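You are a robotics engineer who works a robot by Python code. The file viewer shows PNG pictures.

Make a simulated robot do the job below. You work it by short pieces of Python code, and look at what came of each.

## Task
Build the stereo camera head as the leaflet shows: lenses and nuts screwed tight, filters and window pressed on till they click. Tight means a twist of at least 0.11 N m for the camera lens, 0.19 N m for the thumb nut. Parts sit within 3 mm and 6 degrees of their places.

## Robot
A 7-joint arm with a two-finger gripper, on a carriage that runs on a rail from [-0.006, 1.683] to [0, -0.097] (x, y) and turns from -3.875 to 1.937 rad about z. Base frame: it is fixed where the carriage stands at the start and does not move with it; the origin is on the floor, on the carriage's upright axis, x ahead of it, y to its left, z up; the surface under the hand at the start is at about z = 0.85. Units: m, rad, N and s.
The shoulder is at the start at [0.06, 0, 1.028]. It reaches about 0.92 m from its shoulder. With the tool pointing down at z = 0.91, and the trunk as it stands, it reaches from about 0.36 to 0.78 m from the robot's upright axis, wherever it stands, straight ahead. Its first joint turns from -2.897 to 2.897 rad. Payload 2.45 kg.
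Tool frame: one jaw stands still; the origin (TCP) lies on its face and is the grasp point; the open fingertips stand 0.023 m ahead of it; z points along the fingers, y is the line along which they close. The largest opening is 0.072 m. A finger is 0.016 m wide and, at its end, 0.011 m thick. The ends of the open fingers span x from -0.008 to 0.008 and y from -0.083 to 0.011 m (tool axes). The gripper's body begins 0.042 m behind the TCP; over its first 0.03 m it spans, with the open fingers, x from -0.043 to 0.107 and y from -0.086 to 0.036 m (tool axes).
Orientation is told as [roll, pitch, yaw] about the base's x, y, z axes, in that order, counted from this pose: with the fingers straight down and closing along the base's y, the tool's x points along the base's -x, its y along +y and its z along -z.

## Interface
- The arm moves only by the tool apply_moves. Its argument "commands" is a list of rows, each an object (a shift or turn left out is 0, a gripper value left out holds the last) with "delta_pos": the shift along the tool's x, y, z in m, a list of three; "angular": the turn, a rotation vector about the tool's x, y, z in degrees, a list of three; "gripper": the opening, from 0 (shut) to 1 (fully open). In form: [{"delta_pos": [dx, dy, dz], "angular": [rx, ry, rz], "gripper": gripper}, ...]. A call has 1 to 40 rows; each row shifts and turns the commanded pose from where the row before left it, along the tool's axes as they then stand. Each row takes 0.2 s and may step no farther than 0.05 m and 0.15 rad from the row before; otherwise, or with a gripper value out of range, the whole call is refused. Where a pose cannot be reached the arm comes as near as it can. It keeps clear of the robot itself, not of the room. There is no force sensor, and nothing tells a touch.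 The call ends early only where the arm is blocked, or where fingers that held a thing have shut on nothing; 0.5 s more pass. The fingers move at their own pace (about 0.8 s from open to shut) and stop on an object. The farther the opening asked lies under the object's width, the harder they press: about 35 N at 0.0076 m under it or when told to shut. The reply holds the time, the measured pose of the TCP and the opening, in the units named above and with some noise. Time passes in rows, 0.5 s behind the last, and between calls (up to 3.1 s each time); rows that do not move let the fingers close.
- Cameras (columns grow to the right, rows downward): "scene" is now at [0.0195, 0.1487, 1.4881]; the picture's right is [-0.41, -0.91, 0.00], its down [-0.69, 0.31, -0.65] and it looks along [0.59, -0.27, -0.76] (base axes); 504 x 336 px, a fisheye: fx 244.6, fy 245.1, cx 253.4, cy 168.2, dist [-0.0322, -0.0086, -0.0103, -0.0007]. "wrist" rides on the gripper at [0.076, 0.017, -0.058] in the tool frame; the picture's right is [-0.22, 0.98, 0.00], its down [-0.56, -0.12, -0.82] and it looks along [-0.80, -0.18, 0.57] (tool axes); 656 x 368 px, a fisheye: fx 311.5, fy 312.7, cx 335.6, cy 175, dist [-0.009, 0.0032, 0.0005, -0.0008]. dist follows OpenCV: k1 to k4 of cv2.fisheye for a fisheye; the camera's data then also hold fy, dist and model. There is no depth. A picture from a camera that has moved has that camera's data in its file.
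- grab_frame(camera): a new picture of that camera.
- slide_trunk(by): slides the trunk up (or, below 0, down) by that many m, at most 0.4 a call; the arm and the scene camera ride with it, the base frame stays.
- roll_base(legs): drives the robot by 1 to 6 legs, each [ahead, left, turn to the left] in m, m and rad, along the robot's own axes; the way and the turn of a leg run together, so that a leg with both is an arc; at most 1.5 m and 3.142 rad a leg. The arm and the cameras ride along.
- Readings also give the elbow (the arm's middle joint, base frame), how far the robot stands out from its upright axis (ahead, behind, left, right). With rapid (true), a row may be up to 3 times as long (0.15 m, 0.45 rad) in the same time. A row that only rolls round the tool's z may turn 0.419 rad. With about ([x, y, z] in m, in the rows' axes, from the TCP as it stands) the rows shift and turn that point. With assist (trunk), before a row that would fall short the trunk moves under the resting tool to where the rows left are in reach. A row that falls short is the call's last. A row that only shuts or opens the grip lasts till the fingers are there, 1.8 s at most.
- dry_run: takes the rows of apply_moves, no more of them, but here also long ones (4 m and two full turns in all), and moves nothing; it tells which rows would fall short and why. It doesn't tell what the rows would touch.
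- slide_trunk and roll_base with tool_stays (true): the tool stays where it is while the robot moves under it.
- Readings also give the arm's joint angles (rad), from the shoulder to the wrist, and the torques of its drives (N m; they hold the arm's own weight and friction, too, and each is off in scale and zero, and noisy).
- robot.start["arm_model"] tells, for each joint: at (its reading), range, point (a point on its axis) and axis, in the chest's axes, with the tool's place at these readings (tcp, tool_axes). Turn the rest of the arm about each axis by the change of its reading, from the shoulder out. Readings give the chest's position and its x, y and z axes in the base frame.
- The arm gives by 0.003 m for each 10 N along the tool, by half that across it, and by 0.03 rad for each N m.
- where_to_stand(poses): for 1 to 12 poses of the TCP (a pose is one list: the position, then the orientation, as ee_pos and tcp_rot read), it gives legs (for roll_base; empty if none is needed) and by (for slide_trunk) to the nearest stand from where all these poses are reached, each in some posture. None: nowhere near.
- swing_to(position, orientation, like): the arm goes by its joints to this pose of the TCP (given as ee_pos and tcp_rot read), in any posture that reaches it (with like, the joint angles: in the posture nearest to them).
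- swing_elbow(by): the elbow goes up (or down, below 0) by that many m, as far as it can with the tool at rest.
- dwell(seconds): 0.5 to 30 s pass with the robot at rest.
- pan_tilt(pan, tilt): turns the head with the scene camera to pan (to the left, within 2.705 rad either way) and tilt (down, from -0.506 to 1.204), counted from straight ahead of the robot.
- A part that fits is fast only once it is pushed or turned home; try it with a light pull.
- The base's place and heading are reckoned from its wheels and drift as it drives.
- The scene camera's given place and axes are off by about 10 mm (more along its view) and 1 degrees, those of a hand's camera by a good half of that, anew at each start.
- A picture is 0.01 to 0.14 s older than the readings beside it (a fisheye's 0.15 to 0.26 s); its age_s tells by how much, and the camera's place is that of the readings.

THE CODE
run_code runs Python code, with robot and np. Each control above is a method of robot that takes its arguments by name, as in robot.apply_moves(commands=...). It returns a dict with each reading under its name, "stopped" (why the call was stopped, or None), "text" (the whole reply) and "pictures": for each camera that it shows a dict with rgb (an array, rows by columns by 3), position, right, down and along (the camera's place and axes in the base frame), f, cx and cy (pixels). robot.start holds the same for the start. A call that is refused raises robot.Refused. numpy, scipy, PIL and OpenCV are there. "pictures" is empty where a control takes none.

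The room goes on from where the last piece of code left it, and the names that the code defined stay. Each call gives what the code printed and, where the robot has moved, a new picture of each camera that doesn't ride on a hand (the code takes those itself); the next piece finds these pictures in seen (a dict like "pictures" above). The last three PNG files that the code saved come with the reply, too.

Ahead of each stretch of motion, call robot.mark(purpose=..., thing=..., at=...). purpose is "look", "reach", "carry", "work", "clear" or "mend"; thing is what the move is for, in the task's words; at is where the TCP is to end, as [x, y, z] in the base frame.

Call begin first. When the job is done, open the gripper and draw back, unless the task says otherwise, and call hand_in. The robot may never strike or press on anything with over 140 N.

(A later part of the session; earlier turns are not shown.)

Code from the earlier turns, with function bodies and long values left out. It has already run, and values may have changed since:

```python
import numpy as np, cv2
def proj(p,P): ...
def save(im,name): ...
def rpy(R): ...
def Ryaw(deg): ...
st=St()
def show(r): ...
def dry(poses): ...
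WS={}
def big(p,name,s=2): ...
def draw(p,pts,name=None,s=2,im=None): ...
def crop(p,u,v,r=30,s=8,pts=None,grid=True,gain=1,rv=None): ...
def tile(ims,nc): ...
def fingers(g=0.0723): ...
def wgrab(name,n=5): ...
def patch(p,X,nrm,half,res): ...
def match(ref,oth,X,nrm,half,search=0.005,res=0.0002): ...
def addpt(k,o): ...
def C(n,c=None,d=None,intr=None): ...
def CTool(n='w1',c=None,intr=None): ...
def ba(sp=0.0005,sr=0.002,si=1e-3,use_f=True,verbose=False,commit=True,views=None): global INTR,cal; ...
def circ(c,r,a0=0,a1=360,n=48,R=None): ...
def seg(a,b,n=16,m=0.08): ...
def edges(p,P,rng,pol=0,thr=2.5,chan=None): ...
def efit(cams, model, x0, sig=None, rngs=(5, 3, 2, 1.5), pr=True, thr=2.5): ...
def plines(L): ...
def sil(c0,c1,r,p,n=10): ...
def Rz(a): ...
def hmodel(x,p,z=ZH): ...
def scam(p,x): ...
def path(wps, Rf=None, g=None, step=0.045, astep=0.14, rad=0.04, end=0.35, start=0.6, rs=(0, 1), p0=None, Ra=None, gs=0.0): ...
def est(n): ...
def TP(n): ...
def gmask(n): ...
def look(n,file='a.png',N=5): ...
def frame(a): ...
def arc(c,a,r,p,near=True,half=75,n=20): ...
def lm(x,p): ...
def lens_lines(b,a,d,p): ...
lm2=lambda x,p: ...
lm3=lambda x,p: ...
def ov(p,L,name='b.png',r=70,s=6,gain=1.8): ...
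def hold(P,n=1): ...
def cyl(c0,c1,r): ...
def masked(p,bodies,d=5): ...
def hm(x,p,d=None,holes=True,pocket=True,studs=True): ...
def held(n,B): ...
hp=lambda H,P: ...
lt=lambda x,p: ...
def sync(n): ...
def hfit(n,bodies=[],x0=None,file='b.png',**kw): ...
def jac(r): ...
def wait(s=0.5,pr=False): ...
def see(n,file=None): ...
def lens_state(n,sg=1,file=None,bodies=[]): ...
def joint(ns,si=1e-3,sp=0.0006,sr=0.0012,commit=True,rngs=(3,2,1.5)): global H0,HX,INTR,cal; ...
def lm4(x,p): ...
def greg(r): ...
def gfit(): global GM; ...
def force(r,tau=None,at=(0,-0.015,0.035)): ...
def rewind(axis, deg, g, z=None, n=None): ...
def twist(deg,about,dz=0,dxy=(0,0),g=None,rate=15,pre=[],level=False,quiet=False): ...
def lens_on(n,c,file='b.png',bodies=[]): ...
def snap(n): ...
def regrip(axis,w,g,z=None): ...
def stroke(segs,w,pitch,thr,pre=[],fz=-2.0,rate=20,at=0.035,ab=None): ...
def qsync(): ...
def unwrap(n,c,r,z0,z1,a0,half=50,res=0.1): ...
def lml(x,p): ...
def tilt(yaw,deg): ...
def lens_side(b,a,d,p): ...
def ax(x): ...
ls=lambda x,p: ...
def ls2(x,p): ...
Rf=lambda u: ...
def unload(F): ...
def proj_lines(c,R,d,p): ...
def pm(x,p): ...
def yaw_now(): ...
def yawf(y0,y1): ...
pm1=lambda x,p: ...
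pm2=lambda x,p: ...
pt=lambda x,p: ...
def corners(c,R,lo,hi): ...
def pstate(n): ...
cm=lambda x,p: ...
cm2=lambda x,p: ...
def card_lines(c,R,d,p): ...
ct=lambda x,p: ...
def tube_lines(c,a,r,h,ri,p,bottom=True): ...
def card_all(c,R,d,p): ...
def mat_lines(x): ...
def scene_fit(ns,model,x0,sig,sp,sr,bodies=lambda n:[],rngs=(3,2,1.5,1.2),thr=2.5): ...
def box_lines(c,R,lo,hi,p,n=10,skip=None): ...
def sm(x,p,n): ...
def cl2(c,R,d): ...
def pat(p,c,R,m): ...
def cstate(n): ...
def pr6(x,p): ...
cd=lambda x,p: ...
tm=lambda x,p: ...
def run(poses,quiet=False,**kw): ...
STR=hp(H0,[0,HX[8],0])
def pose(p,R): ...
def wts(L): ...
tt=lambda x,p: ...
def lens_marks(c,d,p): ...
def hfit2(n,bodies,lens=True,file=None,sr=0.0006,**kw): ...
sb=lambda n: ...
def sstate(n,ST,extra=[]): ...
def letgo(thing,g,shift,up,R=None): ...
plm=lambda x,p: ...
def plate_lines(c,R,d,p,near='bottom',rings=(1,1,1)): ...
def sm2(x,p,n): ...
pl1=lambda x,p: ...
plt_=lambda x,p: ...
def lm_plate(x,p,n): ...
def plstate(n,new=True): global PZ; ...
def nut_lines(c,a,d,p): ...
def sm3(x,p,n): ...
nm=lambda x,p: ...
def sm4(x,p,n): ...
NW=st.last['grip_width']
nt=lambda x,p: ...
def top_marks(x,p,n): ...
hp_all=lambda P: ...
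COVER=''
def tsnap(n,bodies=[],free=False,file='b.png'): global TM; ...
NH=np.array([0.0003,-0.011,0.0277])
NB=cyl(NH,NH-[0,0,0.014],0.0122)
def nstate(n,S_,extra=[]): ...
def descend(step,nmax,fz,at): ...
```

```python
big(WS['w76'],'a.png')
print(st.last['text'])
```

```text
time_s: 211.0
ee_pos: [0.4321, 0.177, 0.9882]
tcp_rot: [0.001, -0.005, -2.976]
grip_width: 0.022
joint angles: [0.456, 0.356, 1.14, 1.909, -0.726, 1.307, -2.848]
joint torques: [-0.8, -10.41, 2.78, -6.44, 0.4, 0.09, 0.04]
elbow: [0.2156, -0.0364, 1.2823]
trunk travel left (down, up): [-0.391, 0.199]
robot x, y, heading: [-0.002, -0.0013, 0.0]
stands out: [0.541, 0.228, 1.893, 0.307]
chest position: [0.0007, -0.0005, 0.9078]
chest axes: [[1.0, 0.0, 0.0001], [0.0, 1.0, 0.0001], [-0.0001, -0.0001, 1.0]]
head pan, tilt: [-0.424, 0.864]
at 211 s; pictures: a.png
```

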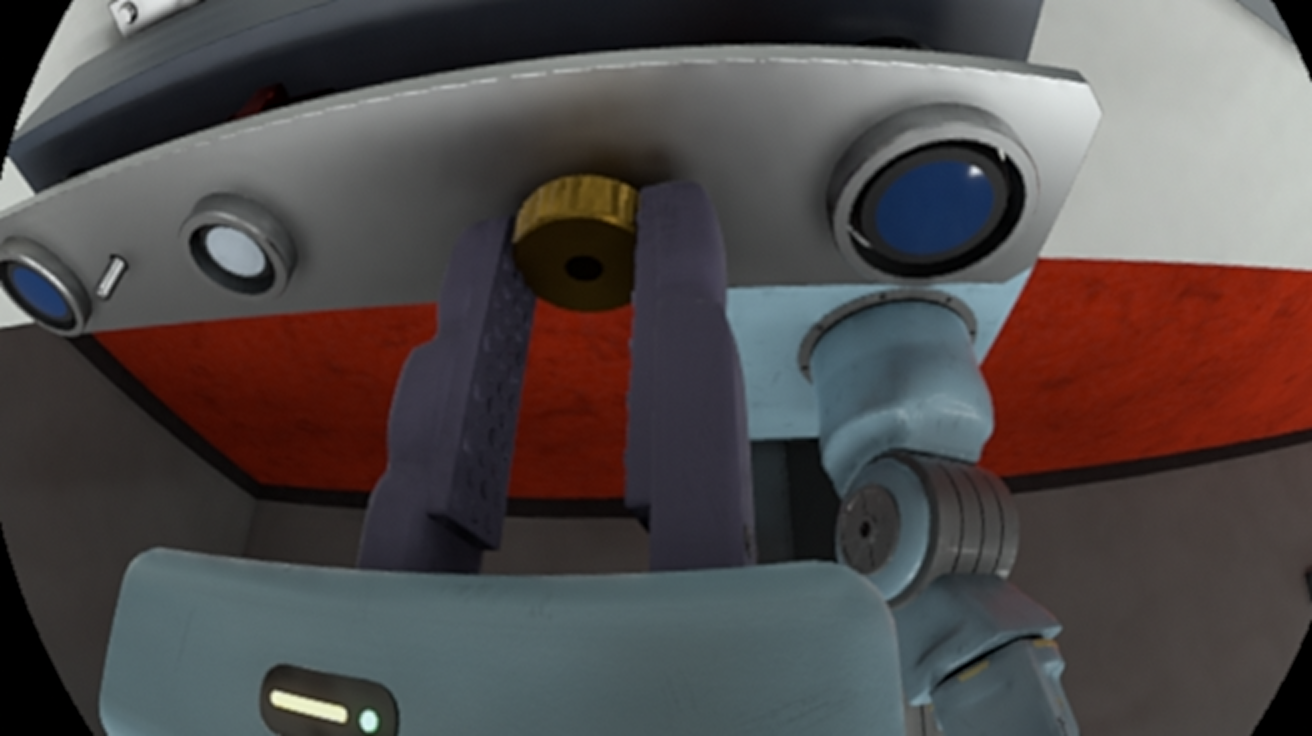

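```python
robot.mark(purpose='work',thing='thumb nut',at=[0.432,0.177,0.983])
F=stroke([66,110,110,76],0.022,0.0015,0.15,fz=-3.0,rate=22,at=0.0277,ab=[0,-0.011,0.0277])
d=nstate('w77',STR); big(WS['w77'],'a.png')
```

```text
66 yaw 123.4 cmd 123.5 z 0.988 q7 -1.792 tau7 0.1 F [-1.34  3.94 -6.    0.09] g 0.022
176 yaw 13.7 cmd 13.5 z 0.9865 q7 0.052 tau7 0.1 F [ 1.09 -1.66 -5.41  0.04] g 0.022
286 yaw -96.2 cmd -96.5 z 0.9869 q7 1.857 tau7 0.02 F [ 1.54 -0.05 -4.72 -0.01] g 0.022
362 yaw -172.4 cmd -172.5 z 0.9864 q7 3.004 tau7 0.05 F [ 1.42  1.15  0.45 -0.01] g 0.022
w77 cam [ 0.2  0.4 -0.9] [0.   0.14 0.17] read [-0.7  0.8 -1.5] [-0.02  0.16  0.17] fk [ 0.6  0.6 -1.3] [0.04 0.04 0.1 ]
   w77 [ 0.46 -0.29  0.13] [0.09 0.   0.  ] med 0.1 245 [ 0.3952 -0.07    0.2671  2.115 ]
stud-nut [-0.84 -0.14  7.71] in hand [ 0.8  0.2 -0.5] [-1.   0.1] F [ 0.76  0.59  0.45 -0.03]
at 218 s; pictures: scene, b.png, a.png
```

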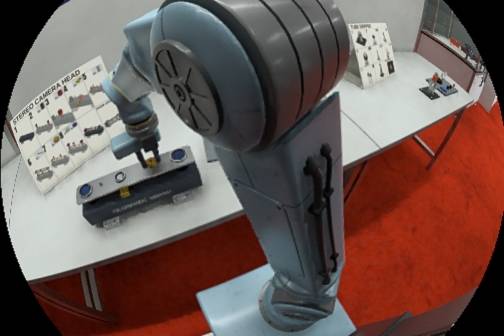

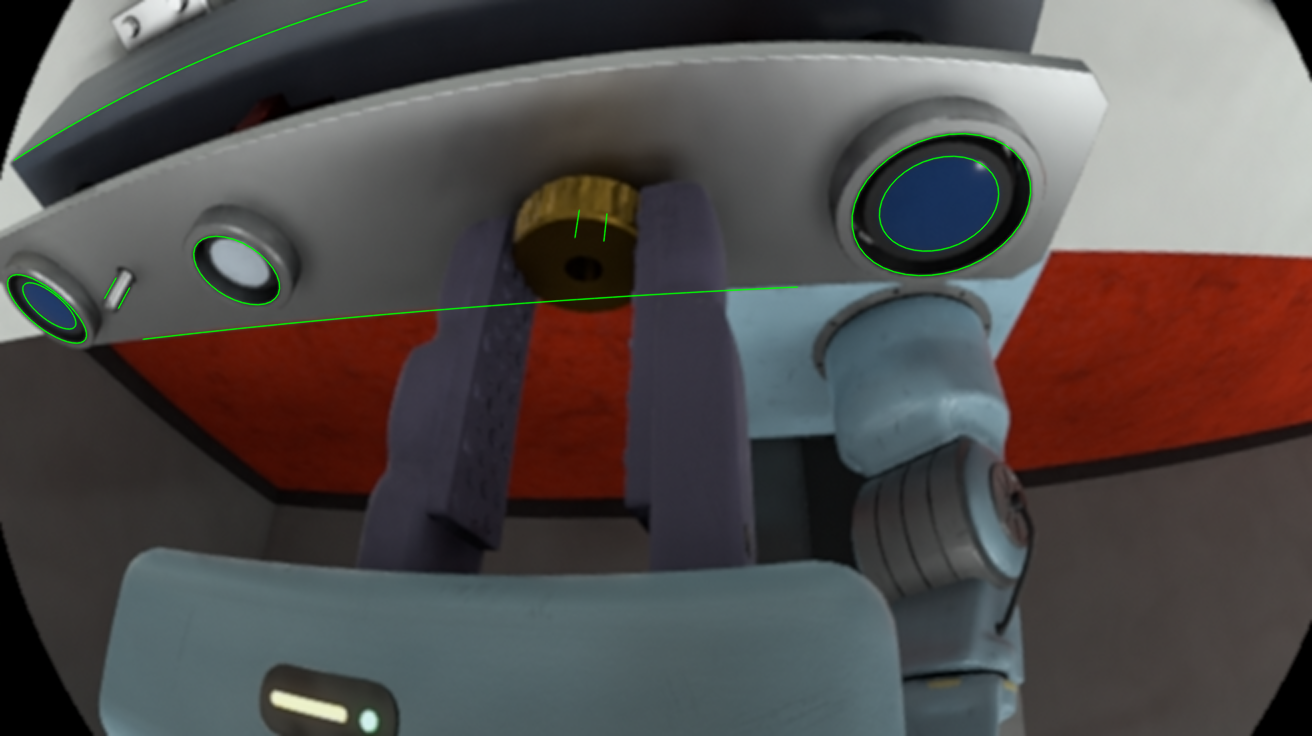

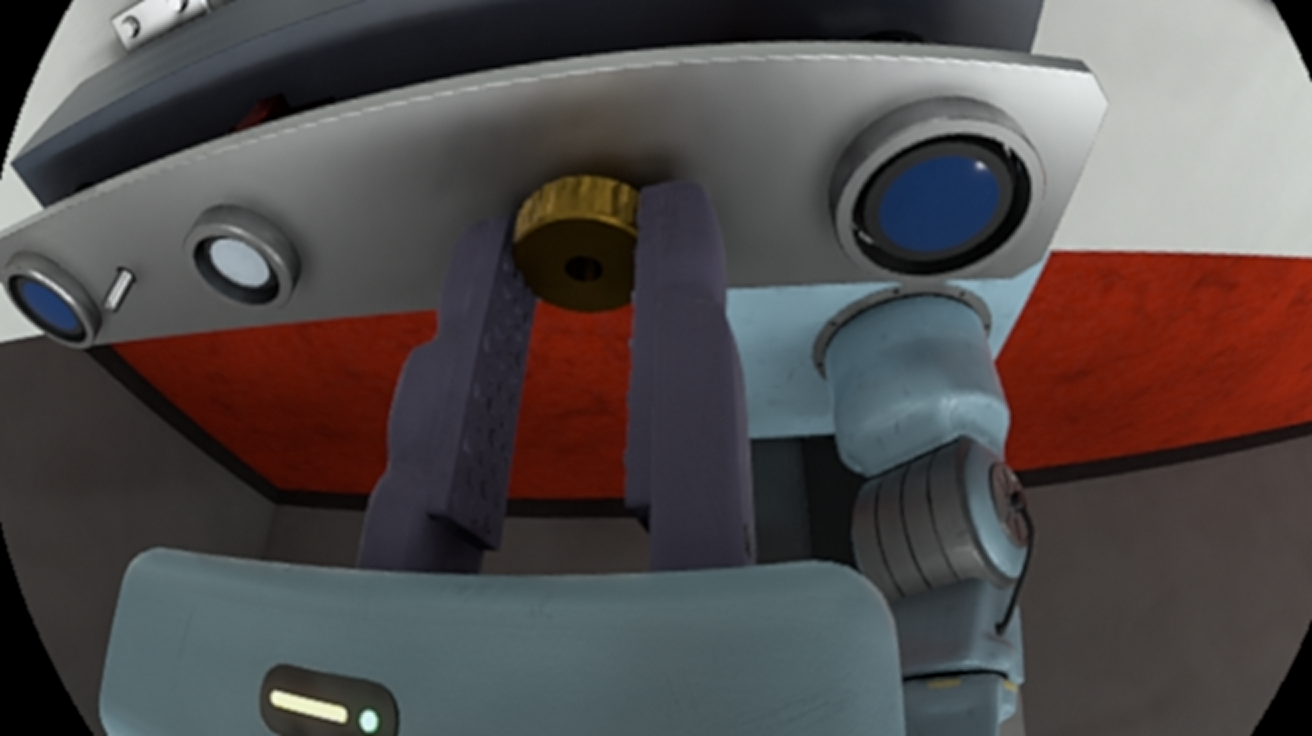

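```python
COVER=['r'] if not isinstance(COVER,str) else 'r'
zg=st.p[2]; print(st.p,COVER)
rewind(STR,362,0.032,z=zg); qsync(); print(st.p,st.last['joint angles'],force(st.last))
F=stroke([180,180],0.022,0.0011,0.15,pre=regrip(STR,0.0225,0.017,z=zg),fz=-2.0,rate=22.5,at=0.0277,ab=[0,-0.011,0.03])
d=nstate('w78',STR); big(WS['w78'],'a.png')
```

```text
[0.4323 0.1768 0.9869] r
(long rows)
t 223.0 pos [0.4326 0.1727 0.9847] rot [   0.1    0.2 -170.3] g 0.0319 err mm [-0.2  0.9 -2.2] deg [-0.07 -0.25 -0.06] stop None
   q [0.199, 0.239, 0.752, 1.925, -0.531, 1.229, -3.012] tau [0.03, -12.36, 0.94, -8.06, 0.19, -0.01, 0.11] chest [0.0007, -0.0002, 0.9077]
[0.4325 0.1727 0.9851] [0.199, 0.239, 0.752, 1.925, -0.531, 1.229, -3.012] [-0.27 -0.    0.47  0.07]
180 yaw 10.0 cmd 9.6 z 0.9858 q7 0.056 tau7 0.19 F [-2.61 -5.    1.43  0.09] g 0.0225
360 yaw -170.1 cmd -170.4 z 0.9858 q7 3.009 tau7 0.05 F [ 3.1  -0.05 -3.23 -0.03] g 0.0225
w78 cam [-2.2 -0.8  1.2] [0.11 0.13 0.22] read [-1.2  0.2  0.6] [0.06 0.3  0.25] fk [-1.2  0.4  0.6] [0.02 0.22 0.14]
   w78 [ 0.59 -0.33  0.19] [ 0.04 -0.   -0.05] med 0.1 230 [ 0.3837 -0.0881  0.2605  2.3523]
stud-nut [0.7  0.25 8.3 ] in hand [ 2.6  0.1 -0.3] [-1.1  0.1] F [ 2.88 -0.39 -3.11  0.01]
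at 229 s; pictures: scene, b.png, a.png
```

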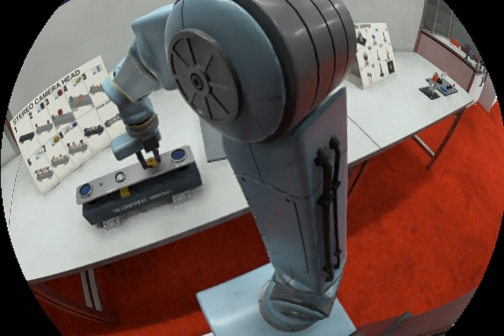

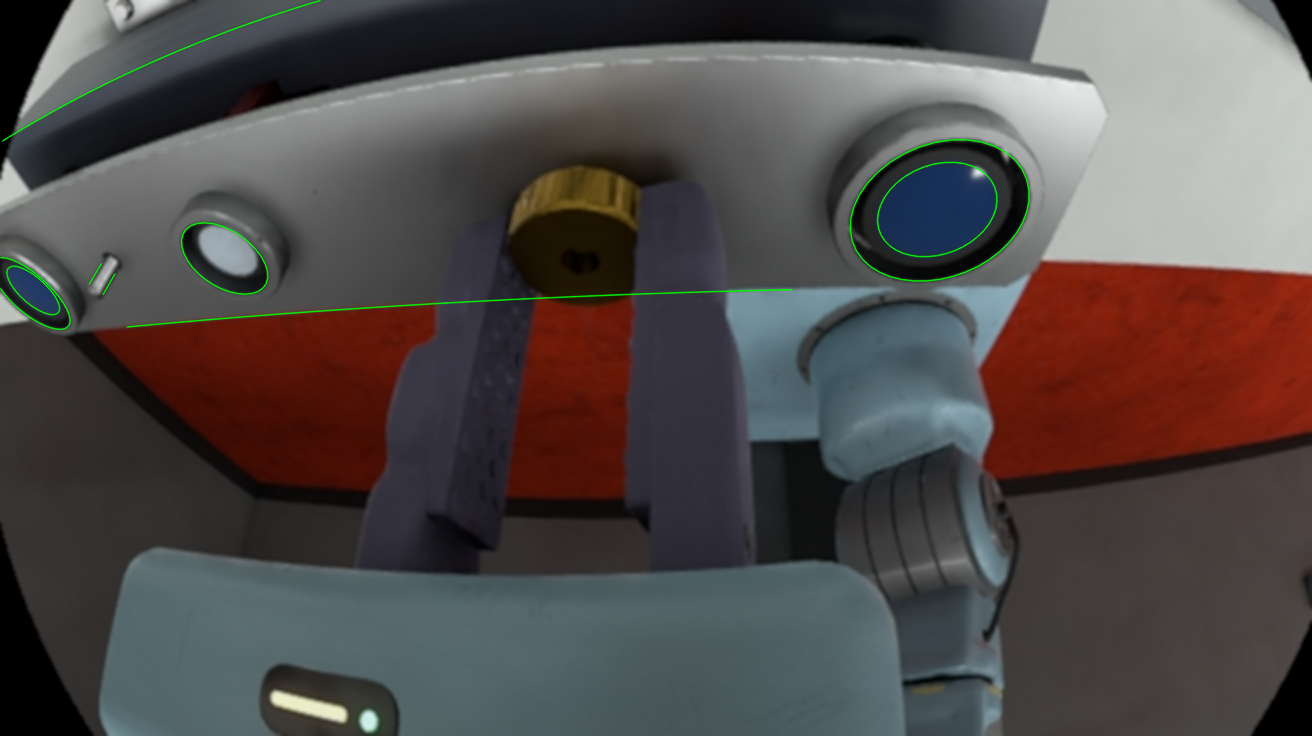

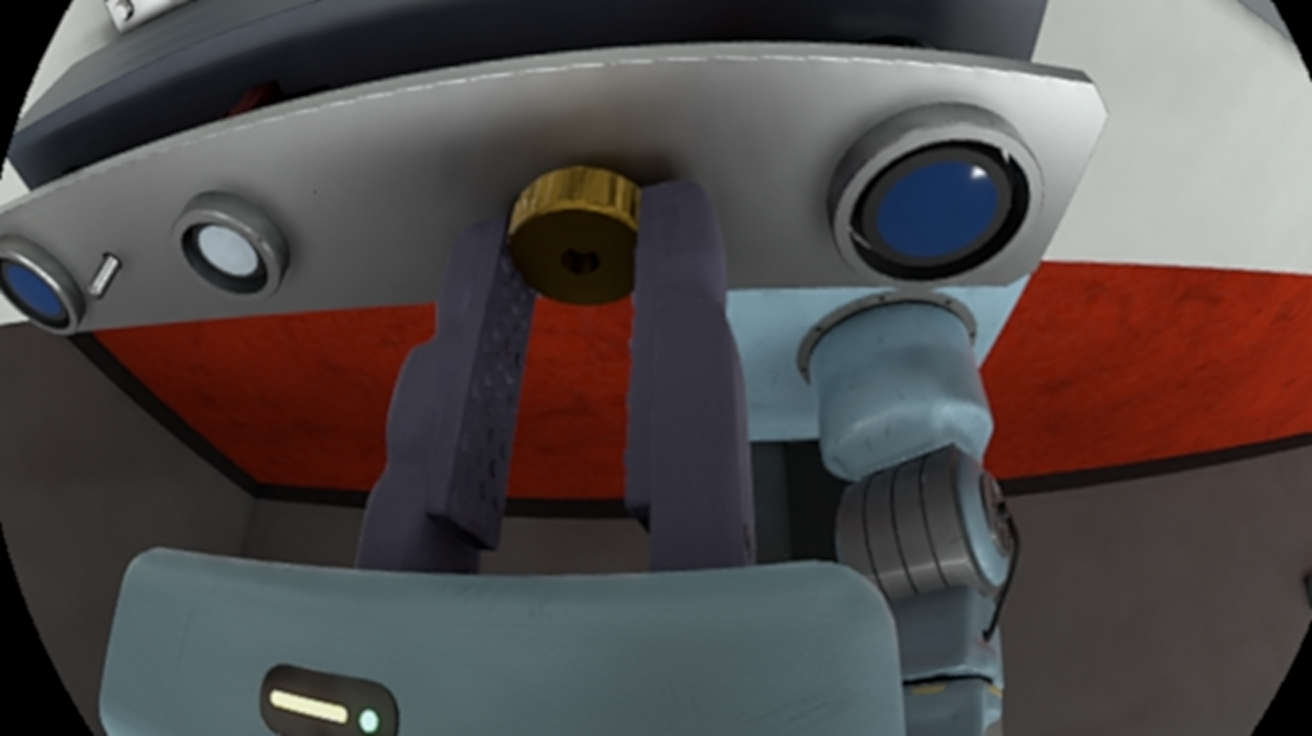

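```python
def nz(n,S_,z0,s=.0003):
    p=C(n); x=efit([p],nm,np.r_[S_[:2],z0],sig=[s,s,.003],rngs=(6,4,2.5,1.5),pr=False); print(n,'nut-stud',((x[:2]-S_[:2])*1000).round(2),'gap',round((x[2]-0.9554)*1000,2)); return x
ims=[]
for n,z in (('w76',.9603),('w77',.9592),('w78',.958)):
    for s in (.00001,.002):
        x=nz(n,STR,z,s); ims.append(ov(C(n),nm(x,C(n)),None,r=45,s=5))
save(tile(ims,2),'a.png')
```

```text
w76 nut-stud [0. 0.] gap 3.98
w76 nut-stud [ 1.71 -0.18] gap 5.52
w77 nut-stud [0.   0.01] gap 3.02
w77 nut-stud [ 1.6  -0.09] gap 4.4
w78 nut-stud [0. 0.] gap 2.02
w78 nut-stud [1.55 0.02] gap 3.38
at 229 s; pictures: a.png
```

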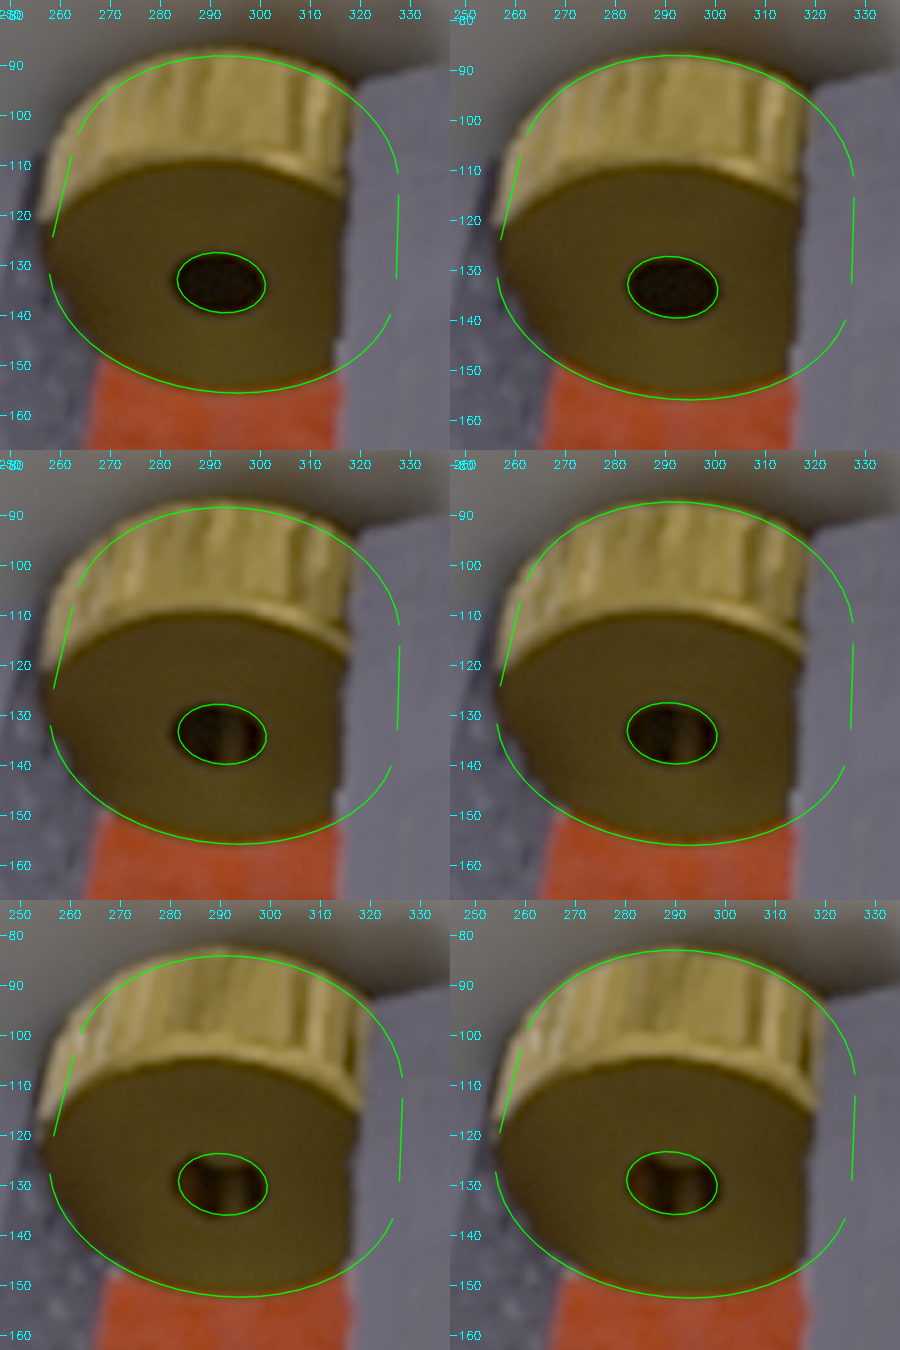

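```python
AXN=STR+[0.0005,0,0]
zg=0.9852
rewind(AXN,360,0.032,z=zg+0.0007); qsync(); print(st.p,force(st.last))
F=stroke([180,180],0.0228,0.001,0.15,pre=regrip(AXN,0.023,0.0195,z=zg),fz=-1.5,rate=22.5,at=0.0277)
p=see('w79'); tsnap('w79',[held('w79',NB)]); sync('w79'); x=nz('w79',STR,0.9564,.00001); print(force(st.last,st.tau,at=NH),st.p)
save(ov(C('w79'),nm(x,C('w79')),None,r=60,s=6),'a.png')
```

```text
(long rows)
t 234.4 pos [0.4331 0.1749 0.9856] rot [   0.5    0.1 -170.3] g 0.0324 err mm [-0.2  3.1 -0.3] deg [-0.44 -0.13 -0.16] stop None
   q [0.199, 0.246, 0.759, 1.916, -0.545, 1.241, -3.007] tau [0.06, -12.45, 0.63, -7.84, 0.11, -0.1, 0.05] chest [0.0007, 0.0003, 0.9076]
[0.4341 0.1728 0.9851] [ 0.06 -0.22 -0.16  0.01]
180 yaw 9.6 cmd 9.7 z 0.9846 q7 0.068 tau7 -0.02 F [ 3.7  -0.35 -0.23  0.01] g 0.0223
360 yaw -170.3 cmd -170.3 z 0.984 q7 3.009 tau7 0.11 F [ 1.75 -2.94 -2.27  0.02] g 0.0223
w79 cam [-0.5  0.3 -0.1] [0.23 0.1  0.19] read [-1.5  1.9  0.1] [0.27 0.1  0.11] fk [ 1.1  0.5 -0.1] [0.22 0.02 0.05]
   w79 [ 1.59 -0.68  0.06] [ 0.06 -0.02 -0.03] med 0.1 231 [ 0.3673 -0.0916  0.2539  2.1758]
w79 nut-stud [0. 0.] gap 1.05
[ 1.47 -2.62 -2.64  0.01] [0.4328 0.1766 0.984 ]
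at 240 s; pictures: scene, b.png, a.png
```

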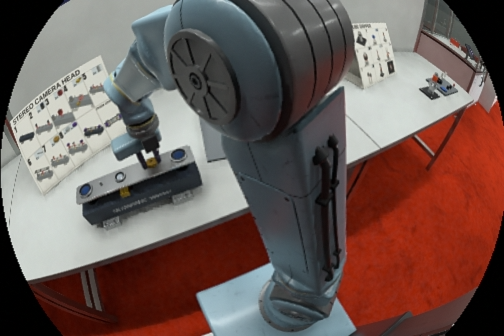

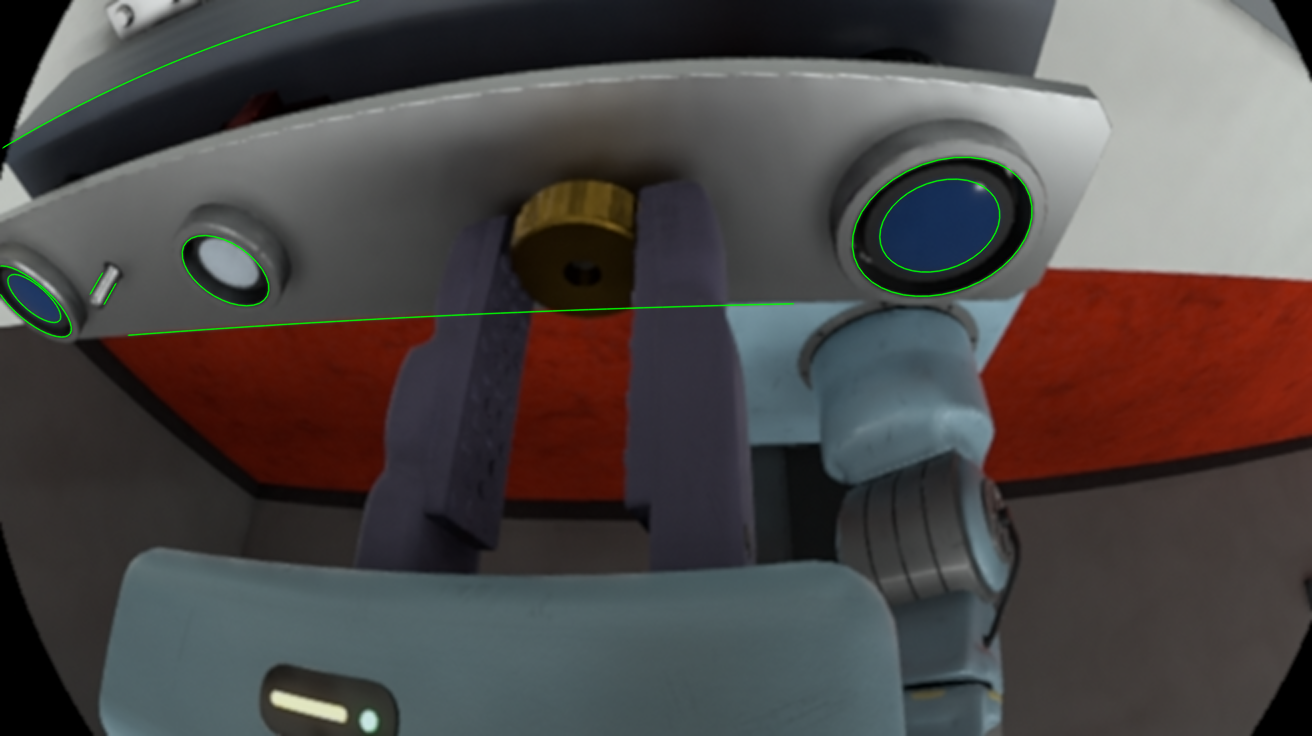

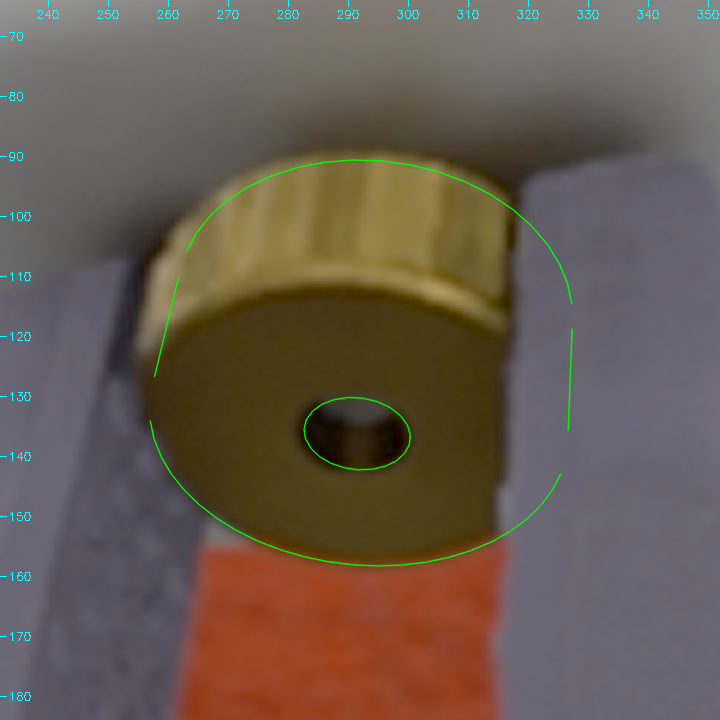

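```python
def nstroke(n,S_,zg,segs,z0,deg=360,g=0.0195,thr=0.13,go=0.032):
    ax=S_+[0.0005,0,0]
    rewind(ax,deg,go,z=zg+0.0005); qsync(); print(st.p,force(st.last))
    F=stroke(segs,0.0225,0.001,thr,pre=regrip(ax,0.0226,g,z=zg),fz=-1.5,rate=22.5,at=0.0277)
    p=see(n); tsnap(n,[held(n,NB)]); sync(n); x=nz(n,S_,z0,.00001); print(force(st.last,st.tau,at=NH),st.p)
    save(ov(C(n),nm(x,C(n)),None,r=60,s=6),'a.png'); return F
F=nstroke('w80',STR,0.984,[180,180],0.9555)
```

```text
(long rows)
t 245.6 pos [0.431  0.1724 0.984 ] rot [   0.2    0.1 -170.4] g 0.0315 err mm [-2.3  0.6 -0.5] deg [-0.15 -0.14 -0.19] stop None
   q [0.213, 0.241, 0.77, 1.927, -0.538, 1.232, -3.009] tau [0.09, -12.22, 0.83, -8.22, 0.17, -0.09, 0.09] chest [0.0008, 0.0003, 0.9077]
[0.4304 0.1715 0.9839] [0.13 0.08 0.47 0.05]
180 yaw 9.3 cmd 9.6 z 0.9834 q7 0.065 tau7 -0.06 F [12.81 -1.59 -1.49  0.05] g 0.023
360 yaw -170.1 cmd -170.4 z 0.9812 q7 3.009 tau7 0.18 F [ 0.97 -3.29  0.37  0.12] g 0.023
w80 cam [ 1.  -0.3 -0.4] [0.06 0.16 0.1 ] read [ 0.4 -0.  -1.8] [-0.01  0.06  0.04] fk [ 1.9  0.6 -0.4] [ 0.01  0.15 -0.08]
   w80 [0.96 0.19 0.93] [ 0.05 -0.02 -0.04] med 0.11 232 [ 0.4378 -0.052   0.2319  2.4538]
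w80 nut-stud [0. 0.] gap -0.09
[ 1.07 -3.47  0.46  0.09] [0.4332 0.1767 0.983 ]
at 251 s; pictures: scene, b.png, a.png
```

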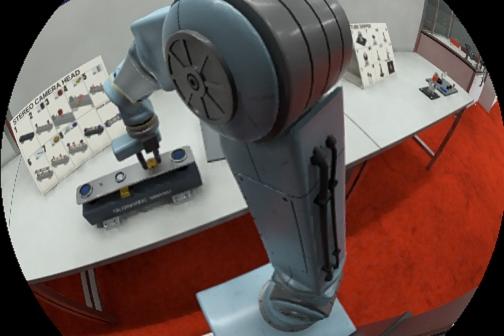

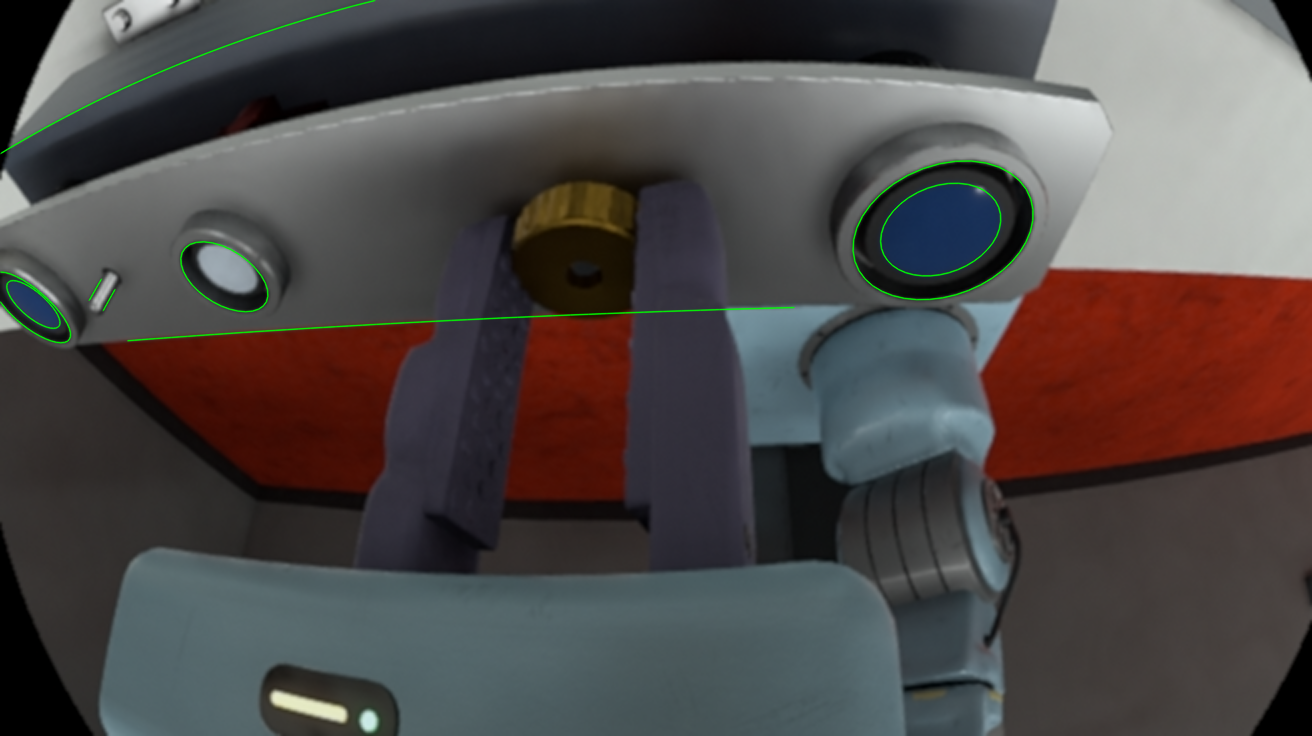

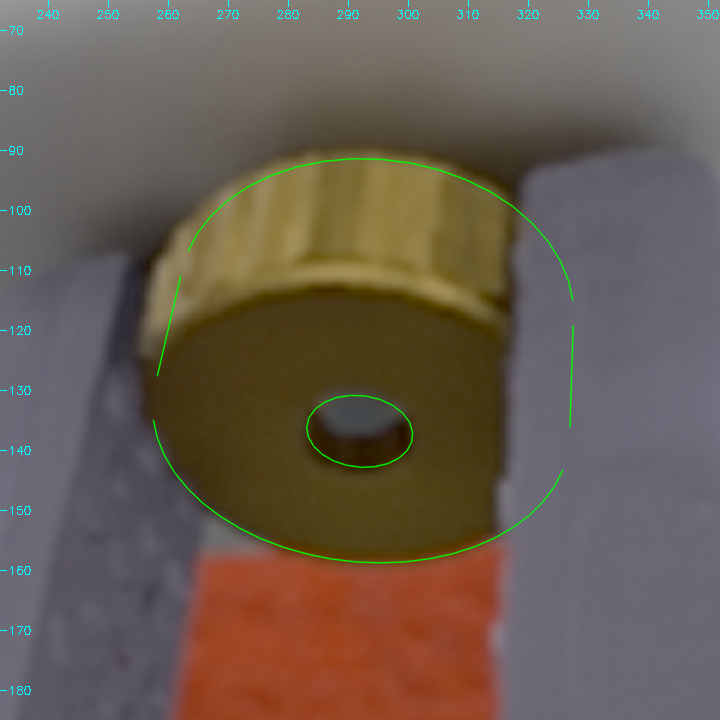

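```python
F=nstroke('w81',STR,0.9832,[67,113,112,68],0.9545,thr=0.15)
```

```text
(long rows)
t 256.7 pos [0.4349 0.1727 0.9831] rot [   0.2    0.3 -170.2] g 0.0316 err mm [ 1.6  0.9 -0.6] deg [-0.11 -0.37  0.11] stop None
   q [0.213, 0.248, 0.77, 1.925, -0.541, 1.225, -3.007] tau [0.14, -12.46, 0.71, -8.41, 0.13, 0.04, 0.06] chest [0.0007, 0.0003, 0.908]
[0.4348 0.1721 0.9828] [-0.37 -0.59  1.41  0.03]
67 yaw 122.7 cmd 122.8 z 0.9834 q7 -1.874 tau7 0.2 F [-0.55 -1.73 -0.2   0.14] g 0.0228
180 yaw 9.9 cmd 9.8 z 0.9823 q7 0.066 tau7 0.14 F [ 3.8  -3.23  0.35  0.13] g 0.0238
292 yaw -102.2 cmd -102.2 z 0.9817 q7 1.904 tau7 0.0 F [ 0.63 -1.    0.5  -0.05] g 0.023
360 yaw -170.0 cmd -170.2 z 0.9823 q7 3.012 tau7 0.14 F [ 0.35 -0.78  0.39  0.11] g 0.024
w81 cam [-0.5 -1.1  0.6] [0.07 0.2  0.17] read [-0.7 -0.3  1.1] [-0.09  0.16  0.1 ] fk [-1.6 -0.7  0. ] [-0.01  0.27  0.15]
   w81 [ 0.45 -0.66 -0.13] [ 0.07 -0.    0.05] med 0.1 215 [ 0.4123 -0.0937  0.1882  2.0802]
w81 nut-stud [0. 0.] gap -0.1
[ 0.65 -0.47  0.1   0.11] [0.4319 0.1757 0.9819]
at 264 s; pictures: scene, b.png, a.png
```

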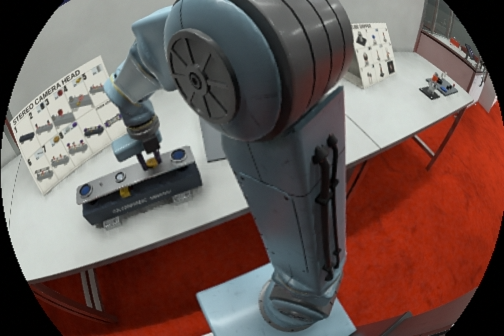

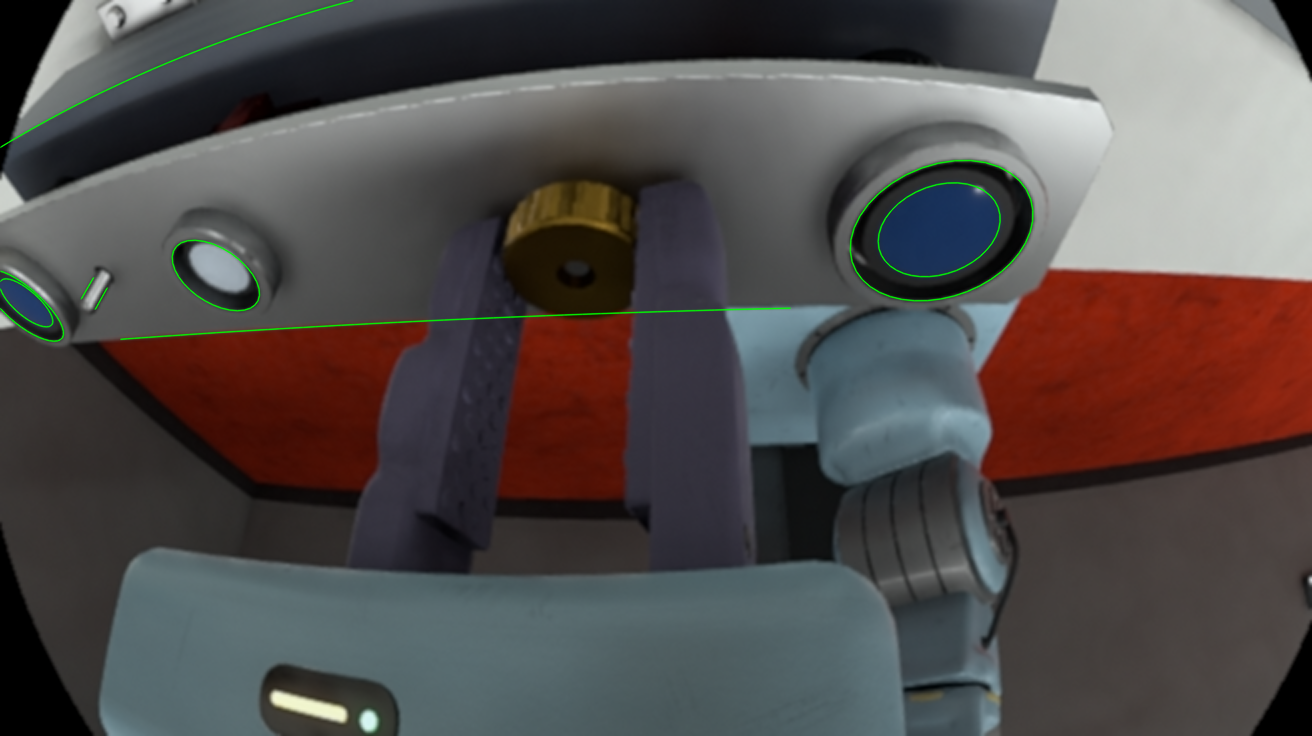

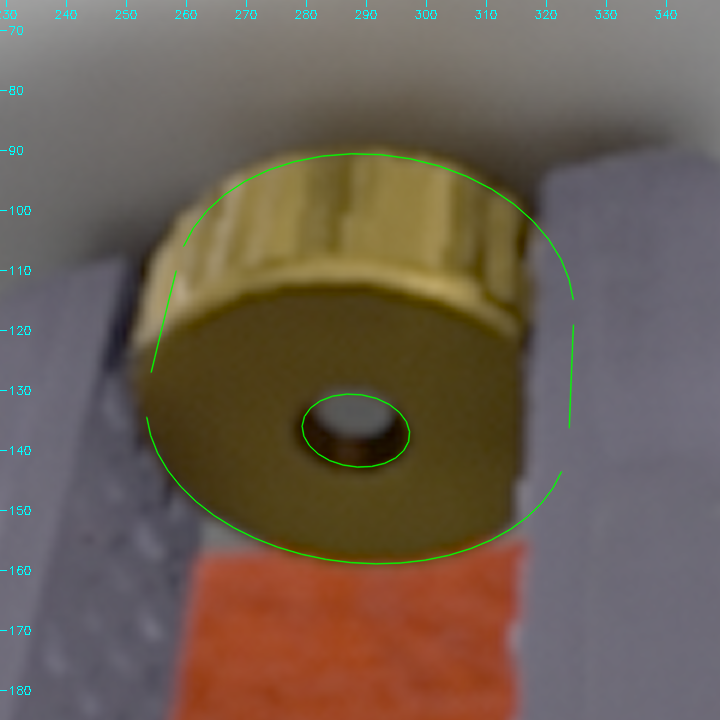

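```python
ax=STR+[0.0003,0,0]
rewind(ax,67.5,0.030,z=0.9822); qsync(); print(st.p,force(st.last))
F=stroke([7,6,6,6,6],0.022,0.001,0.33,pre=regrip(ax,0.022,0.0,z=0.9822),fz=-1.5,rate=7,at=0.0277)
wait(); print(force(st.last,st.tau,at=NH),st.last['joint torques'][6],st.last['grip_width'])
```

```text
(long rows)
t 265.4 pos [0.4427 0.1848 0.9821] rot [   0.3   -0.2 -102.6] g 0.03 err mm [-2.3  0.5 -0.1] deg [-0.23 -0.24 -0.03] stop None
   q [-0.545, 0.223, -0.11, 1.881, -0.314, 1.218, 1.881] tau [-0.67, -14.71, -1.2, -7.71, -0.01, 0.18, 0.09] chest [-0.0008, 0.0001, 0.9081]
[0.4431 0.1848 0.9828] [-0.44 -0.66  0.31  0.03]
7 yaw -108.8 cmd -109.6 z 0.9808 q7 1.974 tau7 0.43 F [ 4.85 -0.36  0.35  0.36] g 0.0226
[ 4.73 -1.04 -0.06  0.35] 0.42 0.0226
at 267 s; pictures: scene
```

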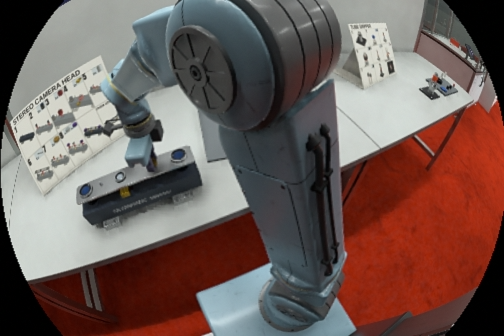

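```python
NBp=np.array([0.4475,-0.271,0.8581])
ims=[]
for n in WS:
    try: p=C(n)
    except Exception as e: continue
    uv=proj(p,NBp+[0,0,.007]); d=np.linalg.norm(NBp-p['position'])
    if 10<uv[0]<646 and 10<uv[1]<358 and d<0.45: print(n,uv.round(),round(d,3),TP(n)[0],round(np.degrees(rpy(TP(n)[1])[2])))
big(WS['w66'],'a.png'); big(WS['w1'],'b.png')
```

```text
w0 [390.  21.] 0.448 [ 0.3168 -0.3205  1.1994] 0
w1 [194.  11.] 0.321 [ 0.4312 -0.1384  1.0719] 5
w4 [176. 118.] 0.232 [ 0.3246 -0.265   0.9521] 70
w5 [122. 165.] 0.187 [ 0.3323 -0.2424  0.8941] 70
w5b [122. 165.] 0.187 [ 0.3323 -0.2424  0.8941] 70
w6 [261. 167.] 0.212 [ 0.3622 -0.3203  0.9287] 70
w7 [261. 167.] 0.212 [ 0.3623 -0.3204  0.9289] 70
w8 [281. 220.] 0.194 [ 0.3728 -0.3338  0.8929] 70
w9 [285. 222.] 0.195 [ 0.3736 -0.3363  0.8923] 70
w32 [589. 206.] 0.448 [0.4416 0.1114 0.953 ] -136
at 267 s; pictures: a.png, b.png
```

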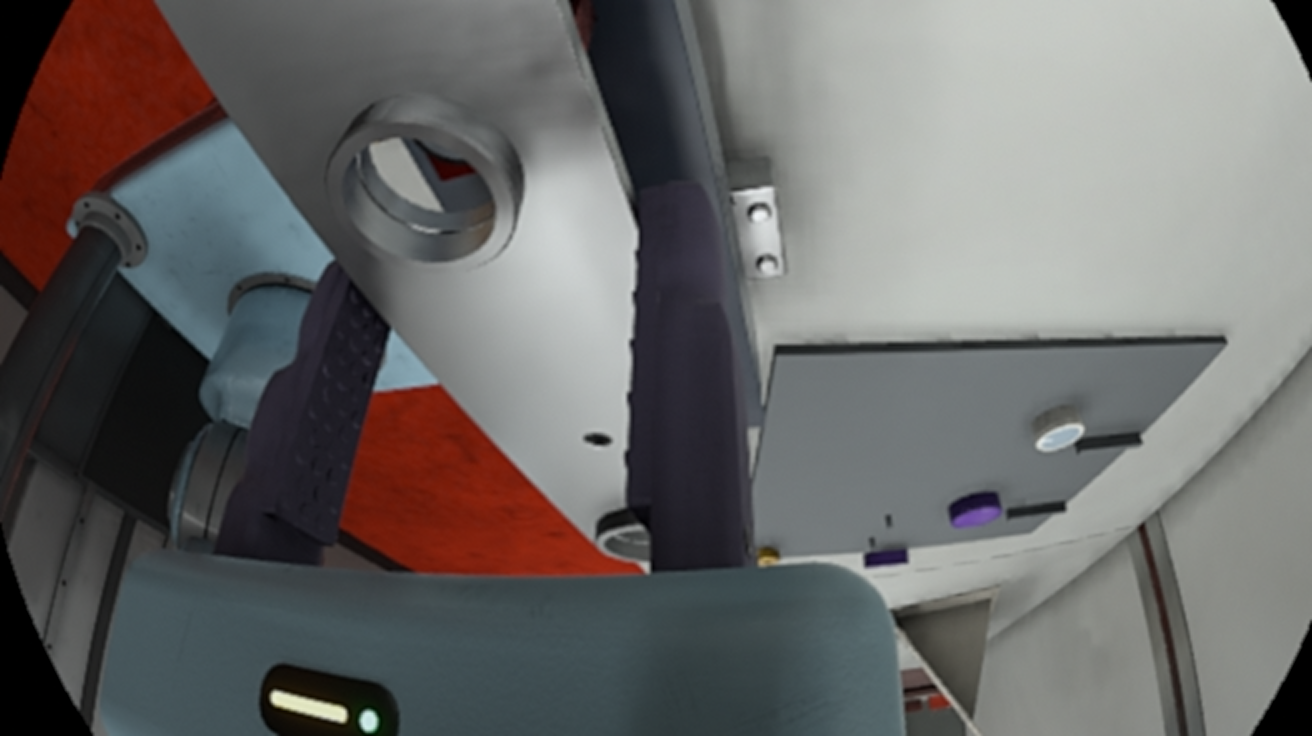

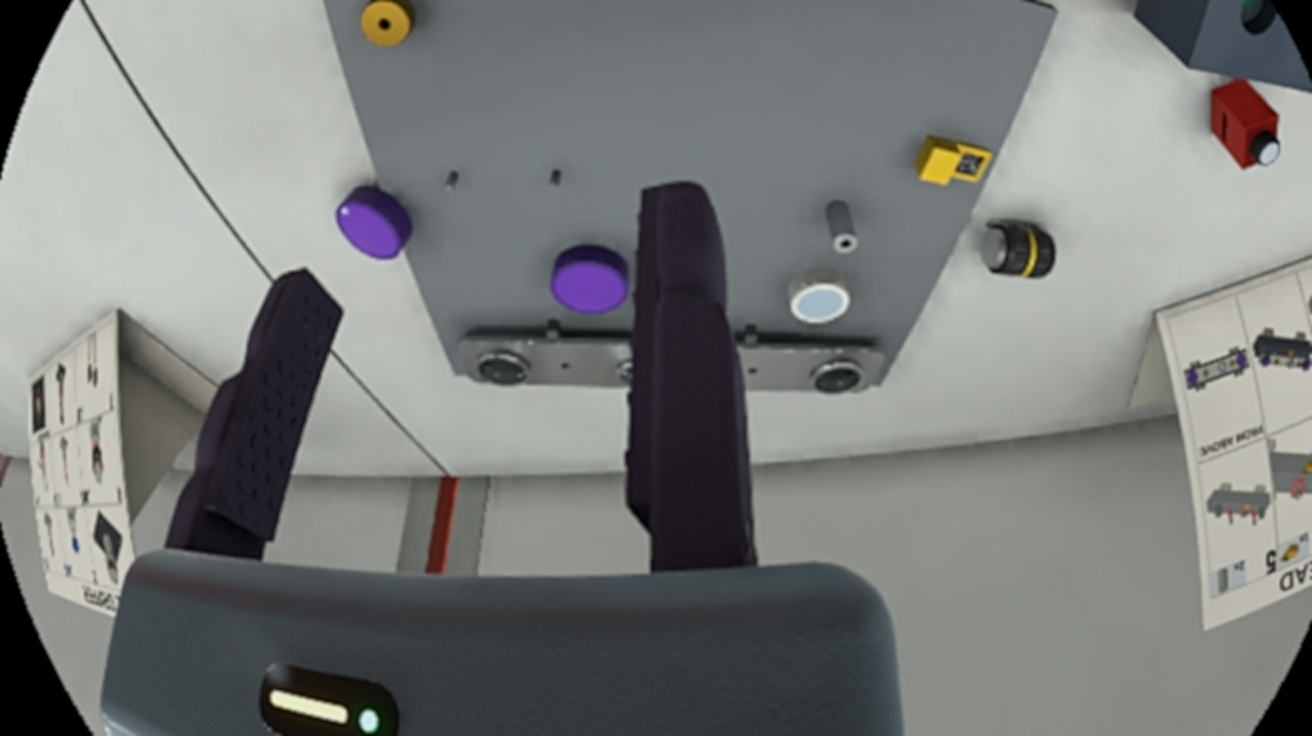

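```python
cams=[C(n) for n in ('w1','w4','w5b','w7','w8')]
x=efit(cams,nm,NBp,sig=[.004,.004,.0003],rngs=(6,4,2.5,1.5))
save(tile([ov(p,nm(x,p),None,r=30,s=6) for p in cams],3),'a.png'); NBp=x
pc=CTool('w81')
ims=[]
for yw in (0,30):
    R=Ryaw(yw); t=NBp+[0,0,0.0285+0.028]-R@[0,-0.0155,0]
    T=lambda P:(np.array(P)-t)@R
    ims.append(draw(pc,{'n':T(circ(NBp+[0,0,.014],.012)),'f2':T(circ([.57,-.33,.87],.024)),'f1':T(circ([.645,-.216,.872],.024)),'w':T(circ([.674,-.071,.874],.018))},s=1))
save(tile(ims,1),'b.png')
```

```text
fit [ 0.445  -0.27    0.8572] sd*1e3 [0.05 0.04 0.04] n 318 rms 0.42
at 267 s; pictures: a.png, b.png
```

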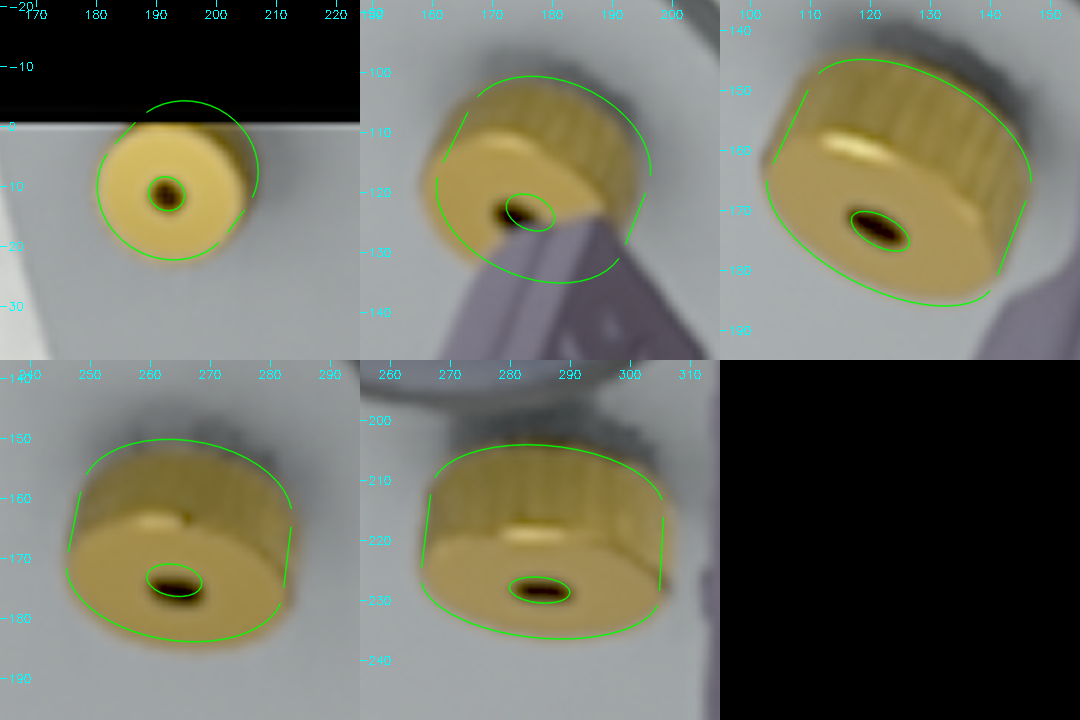

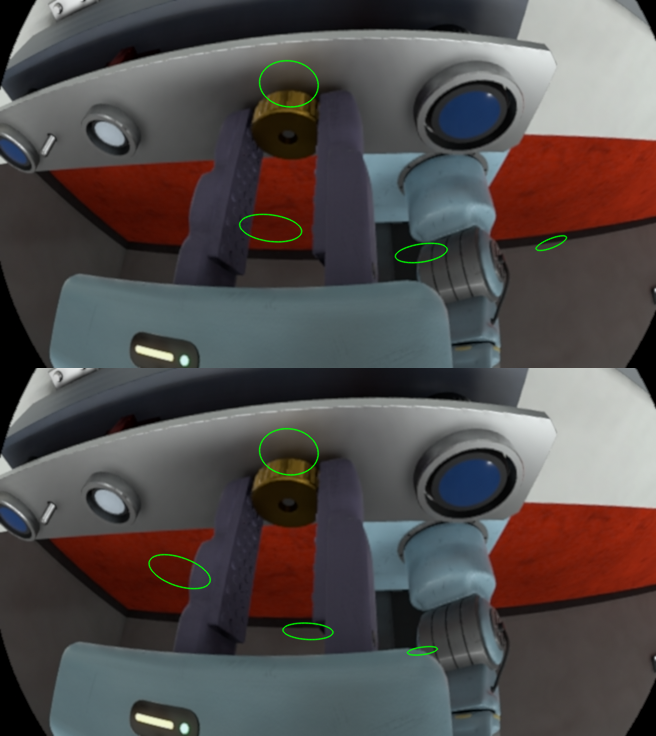

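```python
qsync()
letgo('thumb nut',0.034,0.004,0.03)
R=Ryaw(0); tg=NBp*[1,1,0]+[0,0,0.8868]-R@[0,-0.0112,0]; t=tg+R@[0,0.0048,0]+[0,0,0.026]
robot.mark(purpose='reach',thing='thumb nut',at=[float(v) for v in tg])
P=path([[0.445,0.06,1.03],[t[0],t[1]+0.03,0.98],t],yawf(yaw_now(),0),g=0.034,rad=0.06)
r=dry(P); print(len(P))
if 'short' not in r['text'] or 'no row' in r['text'].lower():
    run(P); p=see('w82','a.png')
```

```text
every row is in reach
15
t 272.2 pos [ 0.441  -0.2535  0.9148] rot [ 0.1 -0.5 -0.8] g 0.0342 err mm [-4.   0.5  2. ] deg [ 0.05 -0.52 -0.8 ] stop None
   q [0.382, 0.379, -0.267, 1.892, -0.138, 1.03, -0.977] tau [0.0, -16.98, -1.64, -7.63, -0.27, -0.18, 0.1] chest [-0.0007, 0.0001, 0.9081]
w82 cam [-4.2  0.4  1.1] [ 0.04 -0.56 -0.88] read [-5.6  1.7  1.5] [ 0.05 -0.52 -0.92] fk [-4.8  1.5  1.8] [ 0.08 -0.65 -0.83]
at 273 s; pictures: scene, a.png
```

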